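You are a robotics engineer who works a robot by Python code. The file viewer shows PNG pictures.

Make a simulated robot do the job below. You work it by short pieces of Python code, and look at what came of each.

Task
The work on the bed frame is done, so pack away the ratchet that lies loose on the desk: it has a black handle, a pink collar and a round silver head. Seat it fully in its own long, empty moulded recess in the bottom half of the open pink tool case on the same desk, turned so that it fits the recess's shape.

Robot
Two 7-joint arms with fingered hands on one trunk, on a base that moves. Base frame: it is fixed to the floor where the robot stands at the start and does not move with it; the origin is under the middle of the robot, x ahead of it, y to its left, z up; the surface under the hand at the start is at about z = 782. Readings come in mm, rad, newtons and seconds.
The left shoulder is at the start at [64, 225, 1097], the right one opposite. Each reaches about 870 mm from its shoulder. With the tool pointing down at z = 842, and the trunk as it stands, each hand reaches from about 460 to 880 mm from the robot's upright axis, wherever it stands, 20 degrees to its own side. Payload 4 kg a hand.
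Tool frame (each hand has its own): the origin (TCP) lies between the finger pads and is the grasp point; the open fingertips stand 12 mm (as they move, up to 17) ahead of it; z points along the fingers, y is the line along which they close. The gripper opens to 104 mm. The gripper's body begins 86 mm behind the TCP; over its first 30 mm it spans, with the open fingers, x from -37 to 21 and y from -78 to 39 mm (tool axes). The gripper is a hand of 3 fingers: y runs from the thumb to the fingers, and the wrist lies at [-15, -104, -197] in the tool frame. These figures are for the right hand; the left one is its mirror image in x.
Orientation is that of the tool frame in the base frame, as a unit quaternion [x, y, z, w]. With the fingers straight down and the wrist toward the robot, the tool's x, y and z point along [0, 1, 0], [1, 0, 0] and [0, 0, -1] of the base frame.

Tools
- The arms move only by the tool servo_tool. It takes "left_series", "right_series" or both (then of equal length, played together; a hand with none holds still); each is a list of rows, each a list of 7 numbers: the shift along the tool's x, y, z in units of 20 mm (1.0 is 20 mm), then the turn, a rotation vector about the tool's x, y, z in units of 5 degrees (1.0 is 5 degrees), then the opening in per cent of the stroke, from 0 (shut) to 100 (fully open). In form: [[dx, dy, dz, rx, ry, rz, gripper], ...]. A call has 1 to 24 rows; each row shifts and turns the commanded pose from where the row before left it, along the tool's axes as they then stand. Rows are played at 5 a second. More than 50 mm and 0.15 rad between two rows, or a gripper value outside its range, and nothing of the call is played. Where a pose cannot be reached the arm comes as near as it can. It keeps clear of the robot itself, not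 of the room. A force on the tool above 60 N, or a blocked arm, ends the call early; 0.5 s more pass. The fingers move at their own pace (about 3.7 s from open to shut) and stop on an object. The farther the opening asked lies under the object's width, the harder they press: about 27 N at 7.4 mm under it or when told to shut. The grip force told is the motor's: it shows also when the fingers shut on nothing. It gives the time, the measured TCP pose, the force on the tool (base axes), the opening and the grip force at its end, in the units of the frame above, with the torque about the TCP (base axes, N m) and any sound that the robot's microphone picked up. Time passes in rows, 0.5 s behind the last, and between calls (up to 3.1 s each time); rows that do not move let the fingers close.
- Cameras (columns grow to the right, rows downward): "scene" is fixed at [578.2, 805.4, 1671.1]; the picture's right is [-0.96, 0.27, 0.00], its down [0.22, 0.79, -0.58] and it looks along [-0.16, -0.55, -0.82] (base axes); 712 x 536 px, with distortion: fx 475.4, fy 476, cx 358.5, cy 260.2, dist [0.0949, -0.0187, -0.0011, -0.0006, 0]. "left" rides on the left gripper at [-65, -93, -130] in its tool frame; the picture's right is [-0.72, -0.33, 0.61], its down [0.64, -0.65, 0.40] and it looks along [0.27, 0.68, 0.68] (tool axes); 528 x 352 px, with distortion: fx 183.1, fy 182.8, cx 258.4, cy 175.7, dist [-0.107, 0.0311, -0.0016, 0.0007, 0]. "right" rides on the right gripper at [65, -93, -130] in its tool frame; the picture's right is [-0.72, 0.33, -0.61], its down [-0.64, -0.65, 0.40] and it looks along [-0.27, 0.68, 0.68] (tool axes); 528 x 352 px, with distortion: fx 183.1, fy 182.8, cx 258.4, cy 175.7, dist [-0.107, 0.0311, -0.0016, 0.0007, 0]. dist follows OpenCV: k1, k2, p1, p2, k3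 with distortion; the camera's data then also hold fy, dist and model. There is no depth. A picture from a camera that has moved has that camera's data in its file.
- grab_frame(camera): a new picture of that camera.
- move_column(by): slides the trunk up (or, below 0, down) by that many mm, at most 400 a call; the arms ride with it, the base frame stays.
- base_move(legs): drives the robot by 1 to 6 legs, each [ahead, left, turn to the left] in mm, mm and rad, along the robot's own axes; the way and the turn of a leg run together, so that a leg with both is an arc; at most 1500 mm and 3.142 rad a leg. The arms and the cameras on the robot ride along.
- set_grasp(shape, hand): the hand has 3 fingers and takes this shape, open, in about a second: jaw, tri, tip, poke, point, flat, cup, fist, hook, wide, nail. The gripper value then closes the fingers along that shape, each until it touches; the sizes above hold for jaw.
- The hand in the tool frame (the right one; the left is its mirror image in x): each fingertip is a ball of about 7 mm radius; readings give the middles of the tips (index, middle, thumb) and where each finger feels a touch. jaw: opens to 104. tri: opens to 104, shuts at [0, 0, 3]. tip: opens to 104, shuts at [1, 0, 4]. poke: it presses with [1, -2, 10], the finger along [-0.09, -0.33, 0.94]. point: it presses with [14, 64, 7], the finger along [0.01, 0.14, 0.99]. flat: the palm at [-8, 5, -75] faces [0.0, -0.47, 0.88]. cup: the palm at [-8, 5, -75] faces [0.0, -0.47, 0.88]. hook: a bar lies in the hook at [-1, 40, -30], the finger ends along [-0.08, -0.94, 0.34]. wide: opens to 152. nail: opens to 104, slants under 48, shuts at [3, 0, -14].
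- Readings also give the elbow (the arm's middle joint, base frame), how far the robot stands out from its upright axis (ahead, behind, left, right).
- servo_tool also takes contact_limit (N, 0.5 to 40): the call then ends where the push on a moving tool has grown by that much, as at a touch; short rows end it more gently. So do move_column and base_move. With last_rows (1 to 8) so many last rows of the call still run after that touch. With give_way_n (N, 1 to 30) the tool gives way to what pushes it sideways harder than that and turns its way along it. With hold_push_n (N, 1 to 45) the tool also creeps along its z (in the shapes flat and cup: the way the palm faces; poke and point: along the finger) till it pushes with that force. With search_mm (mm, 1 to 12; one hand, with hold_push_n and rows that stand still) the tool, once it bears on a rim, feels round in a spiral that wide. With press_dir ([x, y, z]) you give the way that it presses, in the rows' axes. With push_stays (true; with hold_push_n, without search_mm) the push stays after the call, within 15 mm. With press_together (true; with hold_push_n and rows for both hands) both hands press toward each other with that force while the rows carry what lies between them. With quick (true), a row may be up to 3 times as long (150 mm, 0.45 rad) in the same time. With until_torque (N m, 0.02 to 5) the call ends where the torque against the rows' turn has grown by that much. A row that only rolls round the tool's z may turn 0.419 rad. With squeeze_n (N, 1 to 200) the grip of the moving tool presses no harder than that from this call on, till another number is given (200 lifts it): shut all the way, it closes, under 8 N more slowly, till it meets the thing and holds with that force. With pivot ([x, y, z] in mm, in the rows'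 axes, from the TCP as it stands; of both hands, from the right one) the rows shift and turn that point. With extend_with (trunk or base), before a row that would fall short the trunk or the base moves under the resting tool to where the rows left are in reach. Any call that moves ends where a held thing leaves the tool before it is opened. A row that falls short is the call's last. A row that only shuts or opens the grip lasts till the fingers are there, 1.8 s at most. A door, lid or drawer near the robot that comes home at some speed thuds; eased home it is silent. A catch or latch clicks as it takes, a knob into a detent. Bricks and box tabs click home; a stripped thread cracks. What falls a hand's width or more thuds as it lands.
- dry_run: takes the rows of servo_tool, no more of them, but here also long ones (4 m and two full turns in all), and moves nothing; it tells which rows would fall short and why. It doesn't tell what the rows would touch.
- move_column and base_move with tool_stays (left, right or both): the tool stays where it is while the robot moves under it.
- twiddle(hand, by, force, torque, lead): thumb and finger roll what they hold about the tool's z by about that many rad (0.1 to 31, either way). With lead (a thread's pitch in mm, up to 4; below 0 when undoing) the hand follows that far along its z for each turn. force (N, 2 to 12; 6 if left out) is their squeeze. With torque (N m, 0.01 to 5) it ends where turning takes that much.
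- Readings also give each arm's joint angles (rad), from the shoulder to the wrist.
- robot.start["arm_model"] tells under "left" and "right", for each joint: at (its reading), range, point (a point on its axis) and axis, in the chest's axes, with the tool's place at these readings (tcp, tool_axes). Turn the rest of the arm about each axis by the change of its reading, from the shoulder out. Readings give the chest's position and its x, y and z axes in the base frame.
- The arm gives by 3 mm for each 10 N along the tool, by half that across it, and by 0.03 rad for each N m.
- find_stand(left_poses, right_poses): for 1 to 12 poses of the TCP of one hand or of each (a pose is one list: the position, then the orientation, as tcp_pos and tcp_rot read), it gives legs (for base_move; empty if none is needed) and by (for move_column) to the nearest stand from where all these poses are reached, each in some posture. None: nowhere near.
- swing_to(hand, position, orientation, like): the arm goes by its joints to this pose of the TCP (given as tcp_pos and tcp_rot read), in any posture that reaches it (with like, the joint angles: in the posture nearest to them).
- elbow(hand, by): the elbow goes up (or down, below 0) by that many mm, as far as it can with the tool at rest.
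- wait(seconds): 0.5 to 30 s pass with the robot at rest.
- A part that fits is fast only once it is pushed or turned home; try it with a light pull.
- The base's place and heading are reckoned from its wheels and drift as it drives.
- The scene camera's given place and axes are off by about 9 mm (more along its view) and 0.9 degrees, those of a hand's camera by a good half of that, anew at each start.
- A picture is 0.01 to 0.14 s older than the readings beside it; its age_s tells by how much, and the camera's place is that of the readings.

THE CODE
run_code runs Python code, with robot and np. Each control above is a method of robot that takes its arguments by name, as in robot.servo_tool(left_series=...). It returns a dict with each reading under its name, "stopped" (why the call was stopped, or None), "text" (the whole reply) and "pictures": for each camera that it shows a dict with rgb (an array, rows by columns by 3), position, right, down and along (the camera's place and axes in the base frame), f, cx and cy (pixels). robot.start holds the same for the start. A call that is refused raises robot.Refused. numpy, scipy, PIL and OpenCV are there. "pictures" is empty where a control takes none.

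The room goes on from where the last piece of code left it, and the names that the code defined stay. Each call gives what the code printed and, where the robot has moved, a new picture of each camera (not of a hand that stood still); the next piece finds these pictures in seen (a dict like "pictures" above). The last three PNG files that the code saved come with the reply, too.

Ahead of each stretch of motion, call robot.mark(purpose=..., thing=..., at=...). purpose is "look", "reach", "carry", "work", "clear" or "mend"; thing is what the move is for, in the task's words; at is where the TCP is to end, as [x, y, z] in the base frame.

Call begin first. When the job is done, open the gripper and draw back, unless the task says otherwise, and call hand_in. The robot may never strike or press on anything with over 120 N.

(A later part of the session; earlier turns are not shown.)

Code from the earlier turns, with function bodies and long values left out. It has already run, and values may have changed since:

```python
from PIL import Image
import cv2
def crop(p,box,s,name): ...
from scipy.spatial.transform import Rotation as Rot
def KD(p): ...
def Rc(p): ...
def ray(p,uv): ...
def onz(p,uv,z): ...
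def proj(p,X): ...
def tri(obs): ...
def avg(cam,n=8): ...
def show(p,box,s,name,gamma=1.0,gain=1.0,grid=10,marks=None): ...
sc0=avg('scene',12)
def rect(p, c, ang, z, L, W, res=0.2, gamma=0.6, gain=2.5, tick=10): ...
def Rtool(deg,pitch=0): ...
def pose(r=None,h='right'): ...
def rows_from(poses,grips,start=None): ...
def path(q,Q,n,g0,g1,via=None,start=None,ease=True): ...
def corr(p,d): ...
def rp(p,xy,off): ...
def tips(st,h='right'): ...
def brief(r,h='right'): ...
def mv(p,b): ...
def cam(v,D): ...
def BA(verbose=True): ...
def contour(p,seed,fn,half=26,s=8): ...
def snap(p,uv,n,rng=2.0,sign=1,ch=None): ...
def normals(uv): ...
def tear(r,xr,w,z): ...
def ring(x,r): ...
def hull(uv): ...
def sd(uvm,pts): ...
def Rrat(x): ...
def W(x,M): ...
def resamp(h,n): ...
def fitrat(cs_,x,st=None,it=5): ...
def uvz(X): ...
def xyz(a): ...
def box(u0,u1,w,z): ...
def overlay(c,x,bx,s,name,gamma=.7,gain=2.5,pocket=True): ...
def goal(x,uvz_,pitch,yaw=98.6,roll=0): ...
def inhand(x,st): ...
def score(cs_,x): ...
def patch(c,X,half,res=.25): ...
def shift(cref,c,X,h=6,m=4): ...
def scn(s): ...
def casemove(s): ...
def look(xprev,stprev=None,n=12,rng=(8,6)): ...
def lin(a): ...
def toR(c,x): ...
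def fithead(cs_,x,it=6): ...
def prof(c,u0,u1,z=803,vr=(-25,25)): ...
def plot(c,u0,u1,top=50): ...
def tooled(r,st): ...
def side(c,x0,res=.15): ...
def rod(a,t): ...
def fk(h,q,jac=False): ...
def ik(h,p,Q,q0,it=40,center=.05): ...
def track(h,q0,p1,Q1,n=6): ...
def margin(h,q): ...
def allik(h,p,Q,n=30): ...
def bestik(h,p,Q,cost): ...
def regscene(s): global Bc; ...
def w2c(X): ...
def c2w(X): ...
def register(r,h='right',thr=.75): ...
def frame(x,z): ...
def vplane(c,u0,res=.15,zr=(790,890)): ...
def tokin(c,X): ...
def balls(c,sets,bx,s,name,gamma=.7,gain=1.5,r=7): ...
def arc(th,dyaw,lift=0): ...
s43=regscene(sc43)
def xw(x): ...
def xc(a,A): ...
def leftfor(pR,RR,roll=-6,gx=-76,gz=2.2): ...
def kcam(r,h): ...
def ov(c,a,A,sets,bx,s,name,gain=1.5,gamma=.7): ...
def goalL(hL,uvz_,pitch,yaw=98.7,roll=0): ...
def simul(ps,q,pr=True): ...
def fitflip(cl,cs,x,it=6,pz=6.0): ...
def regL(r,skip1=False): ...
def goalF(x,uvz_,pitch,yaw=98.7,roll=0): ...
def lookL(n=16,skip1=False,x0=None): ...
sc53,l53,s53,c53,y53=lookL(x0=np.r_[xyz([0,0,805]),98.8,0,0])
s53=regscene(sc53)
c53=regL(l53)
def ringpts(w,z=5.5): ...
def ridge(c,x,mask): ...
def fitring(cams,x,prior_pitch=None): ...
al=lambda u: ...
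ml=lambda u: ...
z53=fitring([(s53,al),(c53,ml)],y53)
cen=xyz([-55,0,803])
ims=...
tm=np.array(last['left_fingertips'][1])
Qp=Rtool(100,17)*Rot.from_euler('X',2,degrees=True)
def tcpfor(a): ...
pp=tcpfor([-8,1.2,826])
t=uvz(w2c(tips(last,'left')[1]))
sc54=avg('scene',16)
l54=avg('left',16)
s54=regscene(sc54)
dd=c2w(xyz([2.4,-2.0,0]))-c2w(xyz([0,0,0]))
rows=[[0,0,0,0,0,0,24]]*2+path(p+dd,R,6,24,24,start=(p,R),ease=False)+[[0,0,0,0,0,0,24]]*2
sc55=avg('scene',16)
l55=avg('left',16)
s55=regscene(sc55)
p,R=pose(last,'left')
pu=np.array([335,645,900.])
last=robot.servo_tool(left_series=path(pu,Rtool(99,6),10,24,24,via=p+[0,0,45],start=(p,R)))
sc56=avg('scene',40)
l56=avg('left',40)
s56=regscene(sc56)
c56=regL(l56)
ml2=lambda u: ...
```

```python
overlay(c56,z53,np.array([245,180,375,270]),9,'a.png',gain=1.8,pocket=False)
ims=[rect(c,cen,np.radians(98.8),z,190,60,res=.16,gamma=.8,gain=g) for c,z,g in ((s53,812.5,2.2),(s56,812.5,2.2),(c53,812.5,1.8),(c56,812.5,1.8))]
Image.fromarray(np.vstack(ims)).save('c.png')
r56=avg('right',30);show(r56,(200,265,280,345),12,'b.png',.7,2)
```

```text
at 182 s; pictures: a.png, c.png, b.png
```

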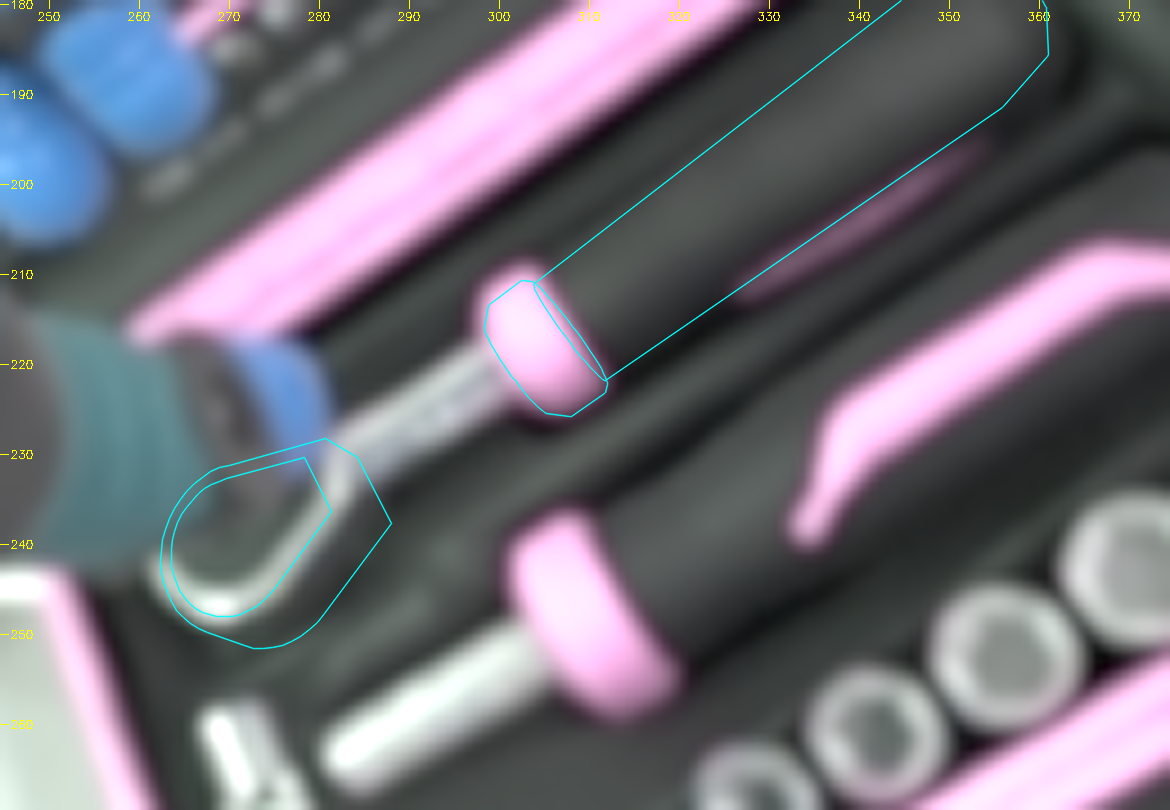

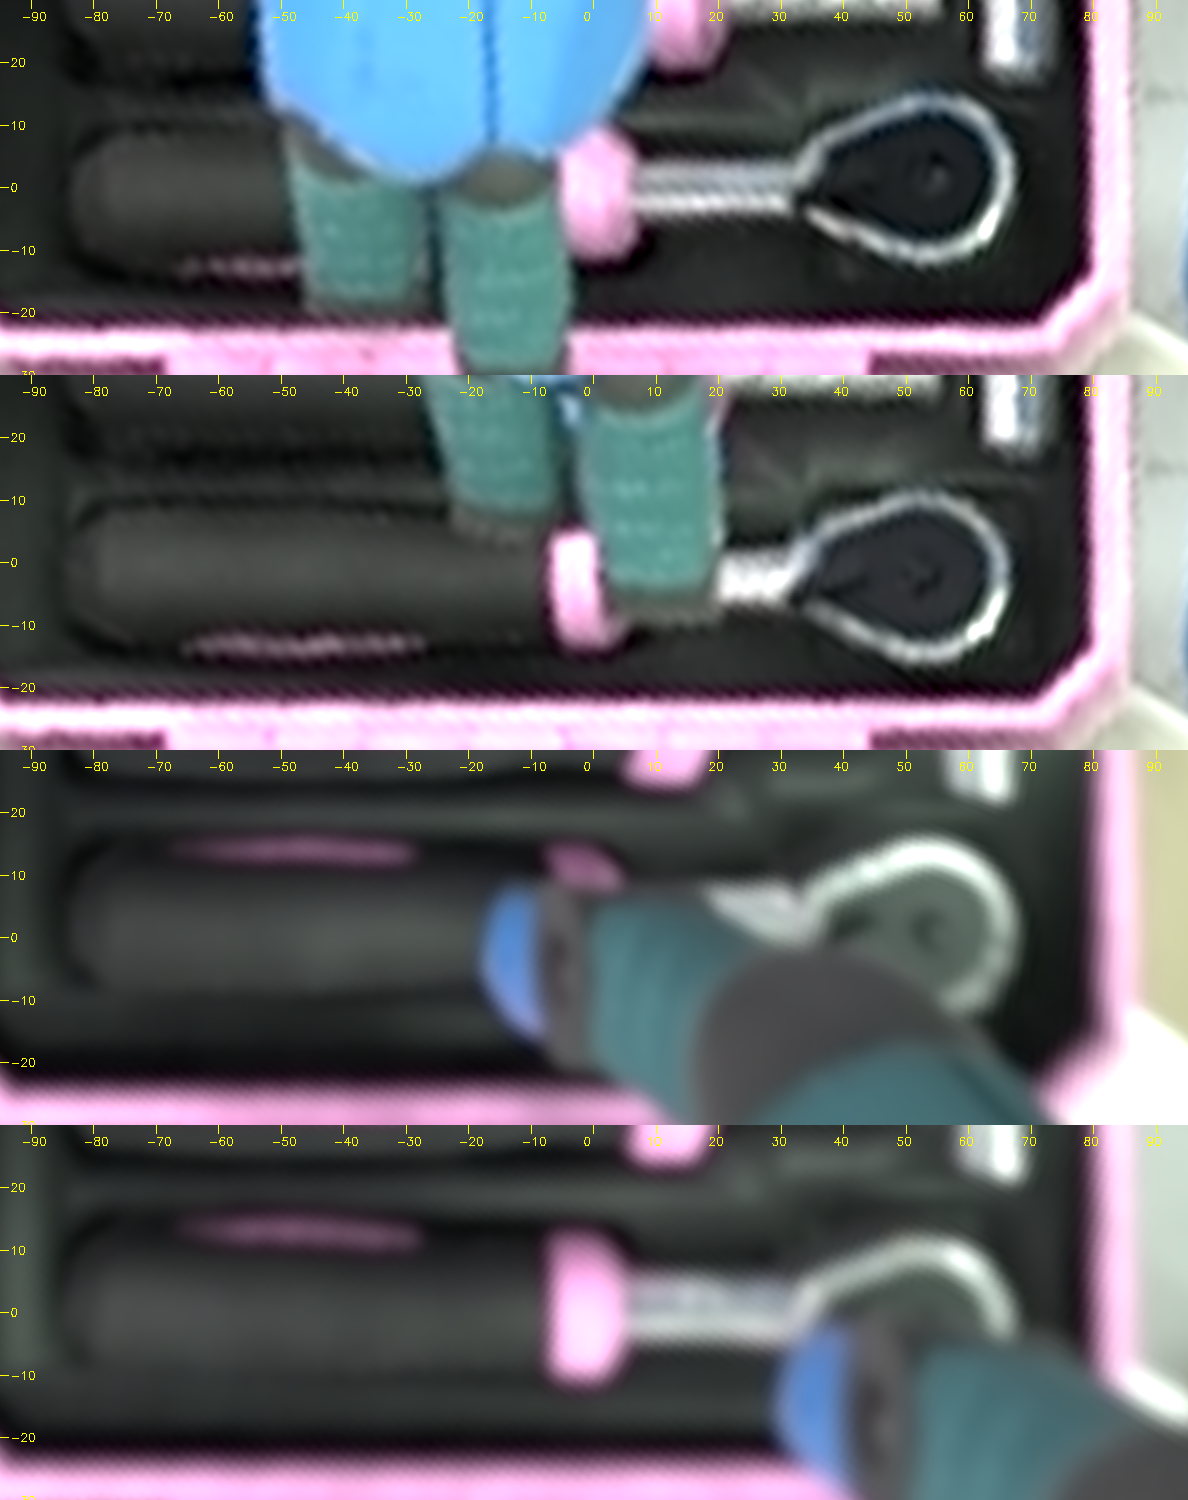

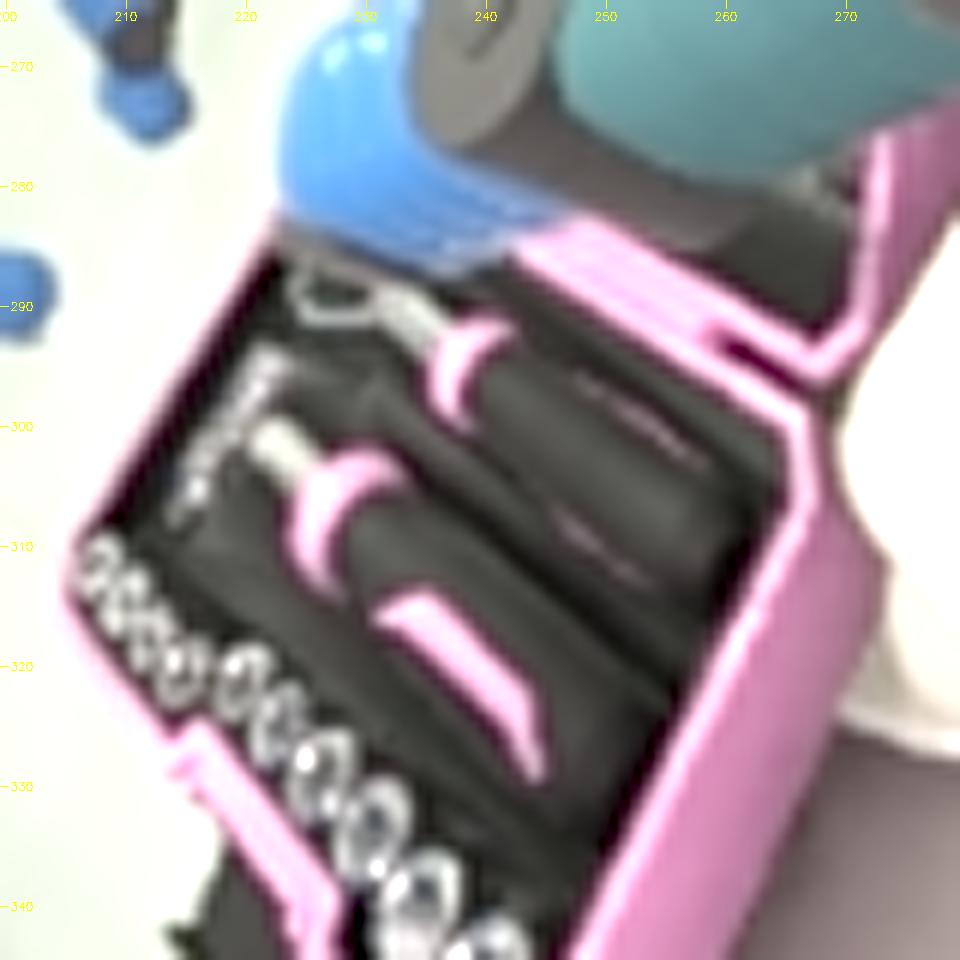

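```python
import re
for k in sorted([k for k in list(globals()) if re.fullmatch(r'x\d+',k)],key=lambda k:int(k[1:])):
    v=globals()[k]
    if isinstance(v,np.ndarray) and v.shape==(6,) and v[2]<813: print(k,uvz(v[:3]),v[3:])
p,R=pose(last,'left');pe=np.array([400,760,960.])
robot.mark(purpose='clear',thing='ratchet',at=list(map(float,pe)))
rows=path(pe,Rtool(92,0),14,30,100,start=(p,R));d=robot.dry_run(left_series=rows);print(d['text'])
if 'every row' in d['text']:
    last=robot.servo_tool(left_series=rows);brief(last,'left')
st57=last;sc57=avg('scene',40);l57=avg('left',40);s57=regscene(sc57);c57=regL(l57)
y0=np.r_[xyz([-2.2,-1.8,807]),98,-.6,0]
z57=fitring([(s57,al),(c57,al)],y0)
x57=fitrat([s57,c57],y0);print(uvz(W(x57,[[0,0,0],[-55,0,0],[-130,0,0]])))
show(l57,(340,110,500,300),6,'a.png',.7,1.6);show(sc57,(340,355,535,535),6,'b.png',.7,1.8)
ims=[rect(c,cen,np.radians(98.8),z,190,60,res=.16,gamma=.8,gain=g) for c,z,g in ((s43,803,3.2),(s57,806,3.0),(c57,806,2.2))]
Image.fromarray(np.vstack(ims)).save('c.png')
```

```text
x8 [  0.2   -1.78 807.39] [97.03 10.29  1.19]
x9 [ -0.58   0.9  807.84] [98.85  9.11 -0.02]
x10 [ -1.42   1.37 810.17] [100.22  -2.93   2.2 ]
x12 [ -1.53   1.39 809.62] [101.16  -3.47   2.9 ]
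x13 [ -0.48   0.42 809.97] [100.95  -2.7    3.4 ]
x14 [  0.22  -0.18 809.87] [99.83 -3.96  5.57]
x15 [  1.   -1.5 809.5] [98.8 -2.  29. ]
x16 [  0.64  -2.78 809.92] [98.4  -3.12 24.88]
x19 [  0.86   2.15 809.92] [100.38  -4.44  11.64]
x20 [  2.94   3.79 809.49] [101.2   -4.74   4.45]
x21 [  2.93   3.82 809.78] [100.97  -3.26   4.1 ]
x22 [  2.83   3.91 809.76] [101.43  -3.15   4.37]
x23 [  2.75   3.9  809.54] [101.26  -3.14   3.96]
x24 [  2.15   1.81 809.81] [100.82  -3.13  16.77]
x25 [  2.16   4.2  809.78] [101.3   -5.2    1.56]
x29 [  9.93   1.71 812.24] [99.94 -2.74 18.65]
x30 [ 10.13   1.75 811.96] [100.43  -3.99  17.32]
x31 [ 10.26   1.57 811.99] [100.02  -4.11  16.37]
x32 [ 10.18   1.42 811.91] [100.09  -3.82  16.25]
every row is in reach
left fingertips at the last pose, as now bent (base frame): [[420.0, 755.0, 956.0], [420.0, 772.0, 956.0], [380.0, 760.0, 957.0]]
stopped: None
clock: 185.0
left_tcp_pos: [399.3, 760.9, 959.2]
left_tcp_rot: [0.695, 0.719, -0.001, -0.001]
left_contact_force: [-0.8, -0.1, -0.1]
left_torque: [0.01, -0.01, -0.03]
left_finger_gap: 96.5
left_gripper_force: 0.0
left_shape: jaw
left_fingertips: [[-6.9, 57.5, 2.8], [10.7, 59.2, 3.9], [0.4, -59.0, 1.9]]
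left_joint angles: [0.702, 1.375, -0.983, 2.395, 0.641, -1.23, 1.361]
left_elbow: [143.2, 1050.5, 1213.6]
left joints allow a turn about the tool's z of: [4.189, -1.571]
robot x, y, heading: [-62.1, 529.8, 0.007]
stands out: [617.0, 318.0, 581.0, 562.0]
scene reg 10 case origin [ 2.13 -0.06] yaw 99.18
regL 12 [ 1.76 -1.48  0.09 -0.71  0.33 -0.19] 0.55
ring [ -2.27  -1.9  807.17] [97.66 -0.08  0.59] 1.71 [65, 65] 0.15
fit [341.53 683.18 806.85  97.79  -0.99  -2.26] rms 0.27 [49, 43, 48, 34] [ 0.17  0.15 -0.58  0.91]
[[  -2.17   -2.15  806.85]
 [ -57.16   -1.18  805.9 ]
 [-132.13    0.14  804.6 ]]
at 224 s; pictures: scene, left, a.png, b.png, c.png
```

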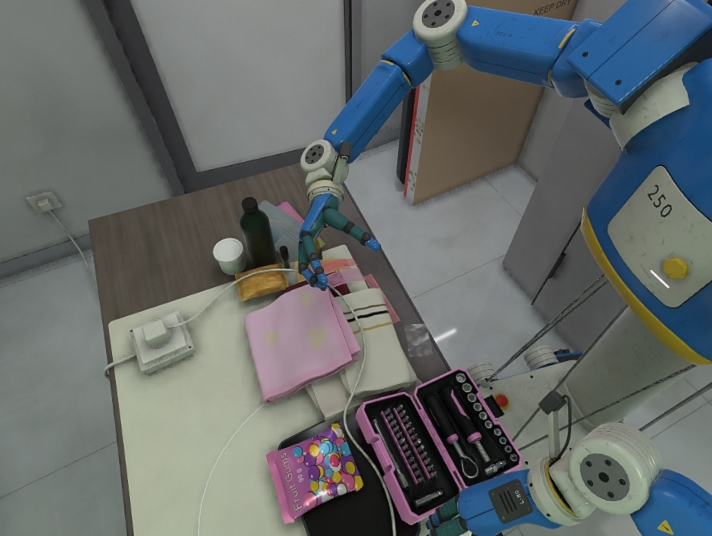

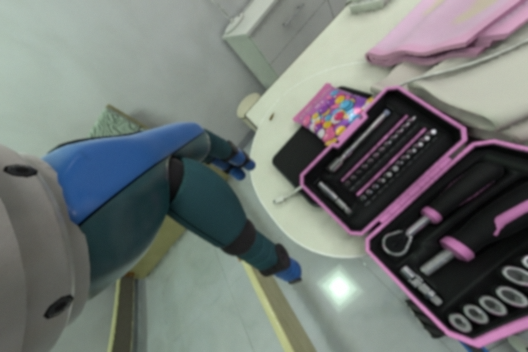

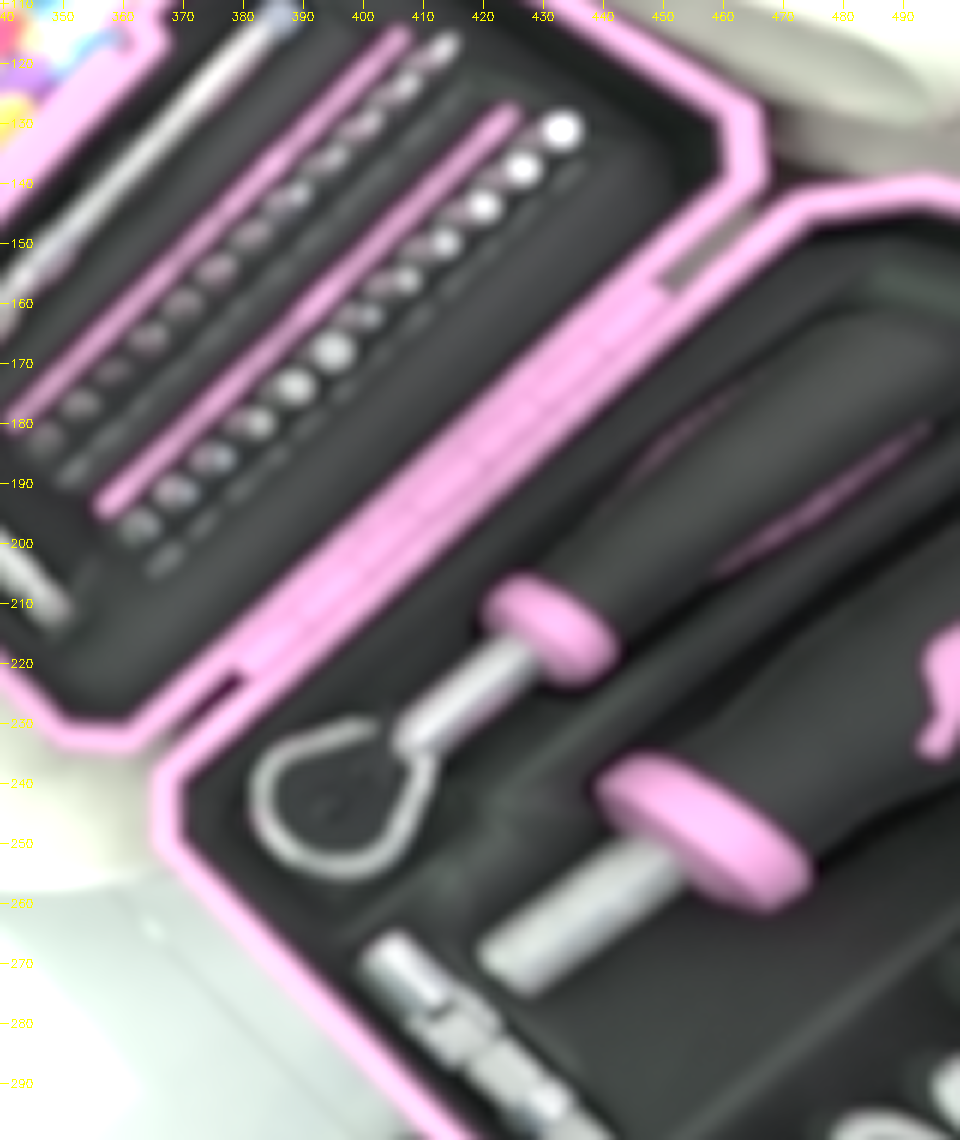

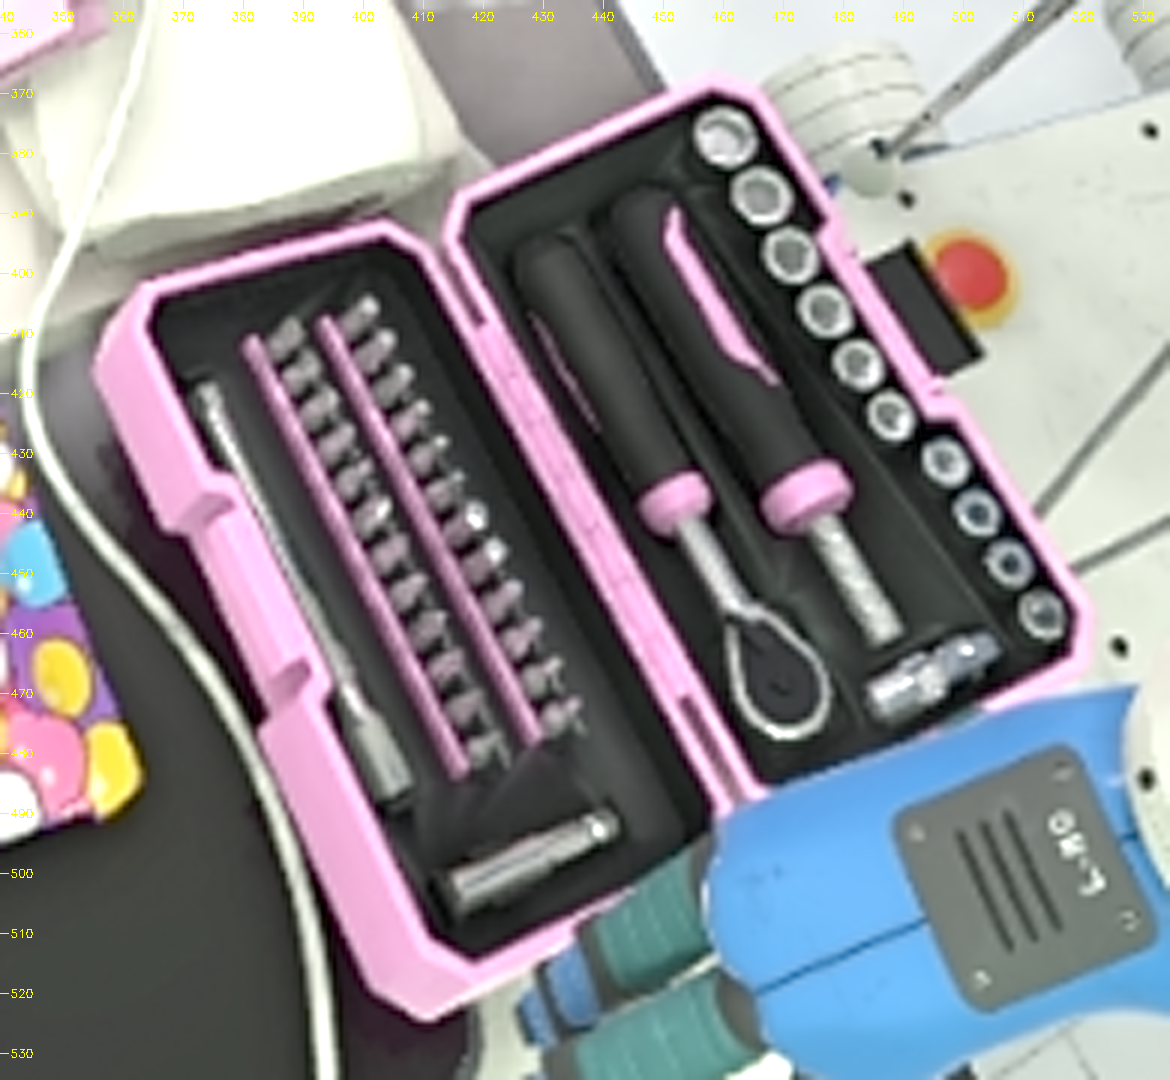

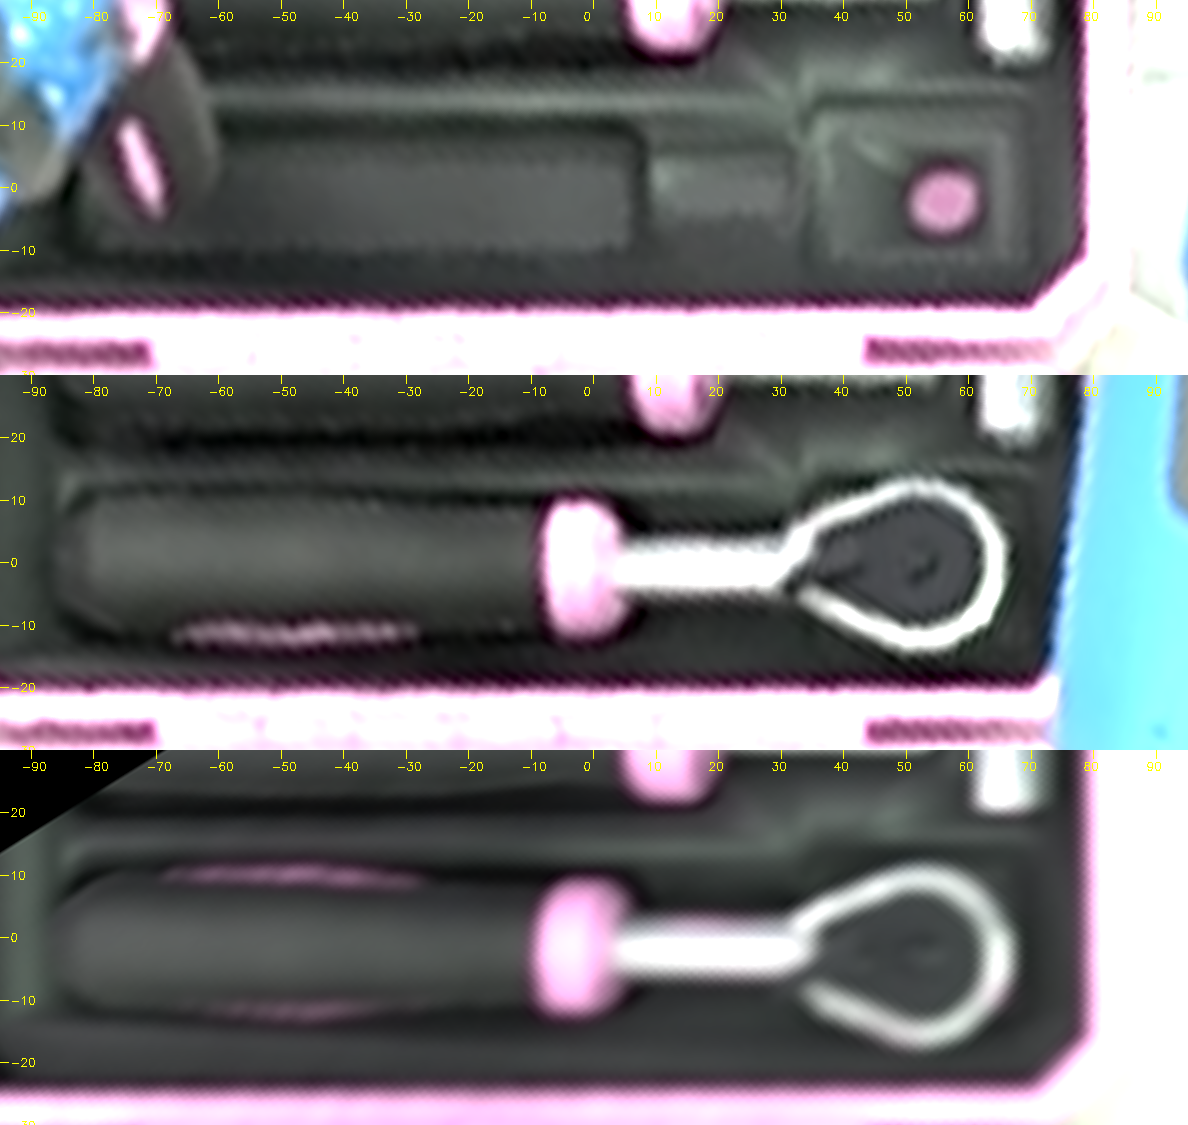

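```python
sc58=avg('scene',10);s58=regscene(sc58)
print(shift(s57,s58,xyz([-2,-2,813]),14,4),shift(s57,s58,xyz([-57,0,812]),9,4))
a=np.array(sc0['rgb'],float)[150:536,90:540];b=np.array(sc58['rgb'],float)[150:536,90:540]
Image.fromarray(cv2.resize((np.clip(np.hstack([a,b])/255*1.3,0,1)**.8*255).astype(np.uint8),None,fx=1.6,fy=1.6,interpolation=cv2.INTER_CUBIC)).save('a.png')
```

```text
scene reg 10 case origin [ 2.1  -0.07] yaw 99.14
(array([0., 0.]), np.float32(0.9996047)) (array([0., 0.]), np.float32(0.9998474))
at 230 s; pictures: a.png
```

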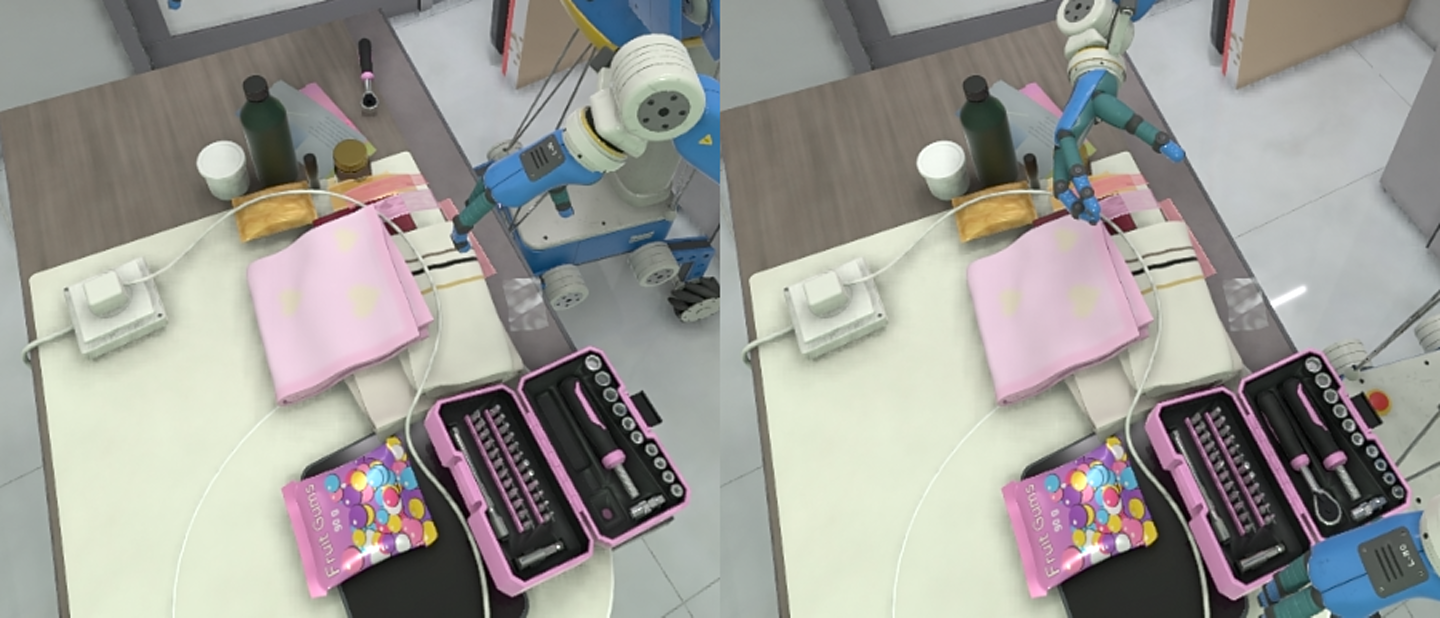

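Request:
hand_in()

```text
Handed in.
```

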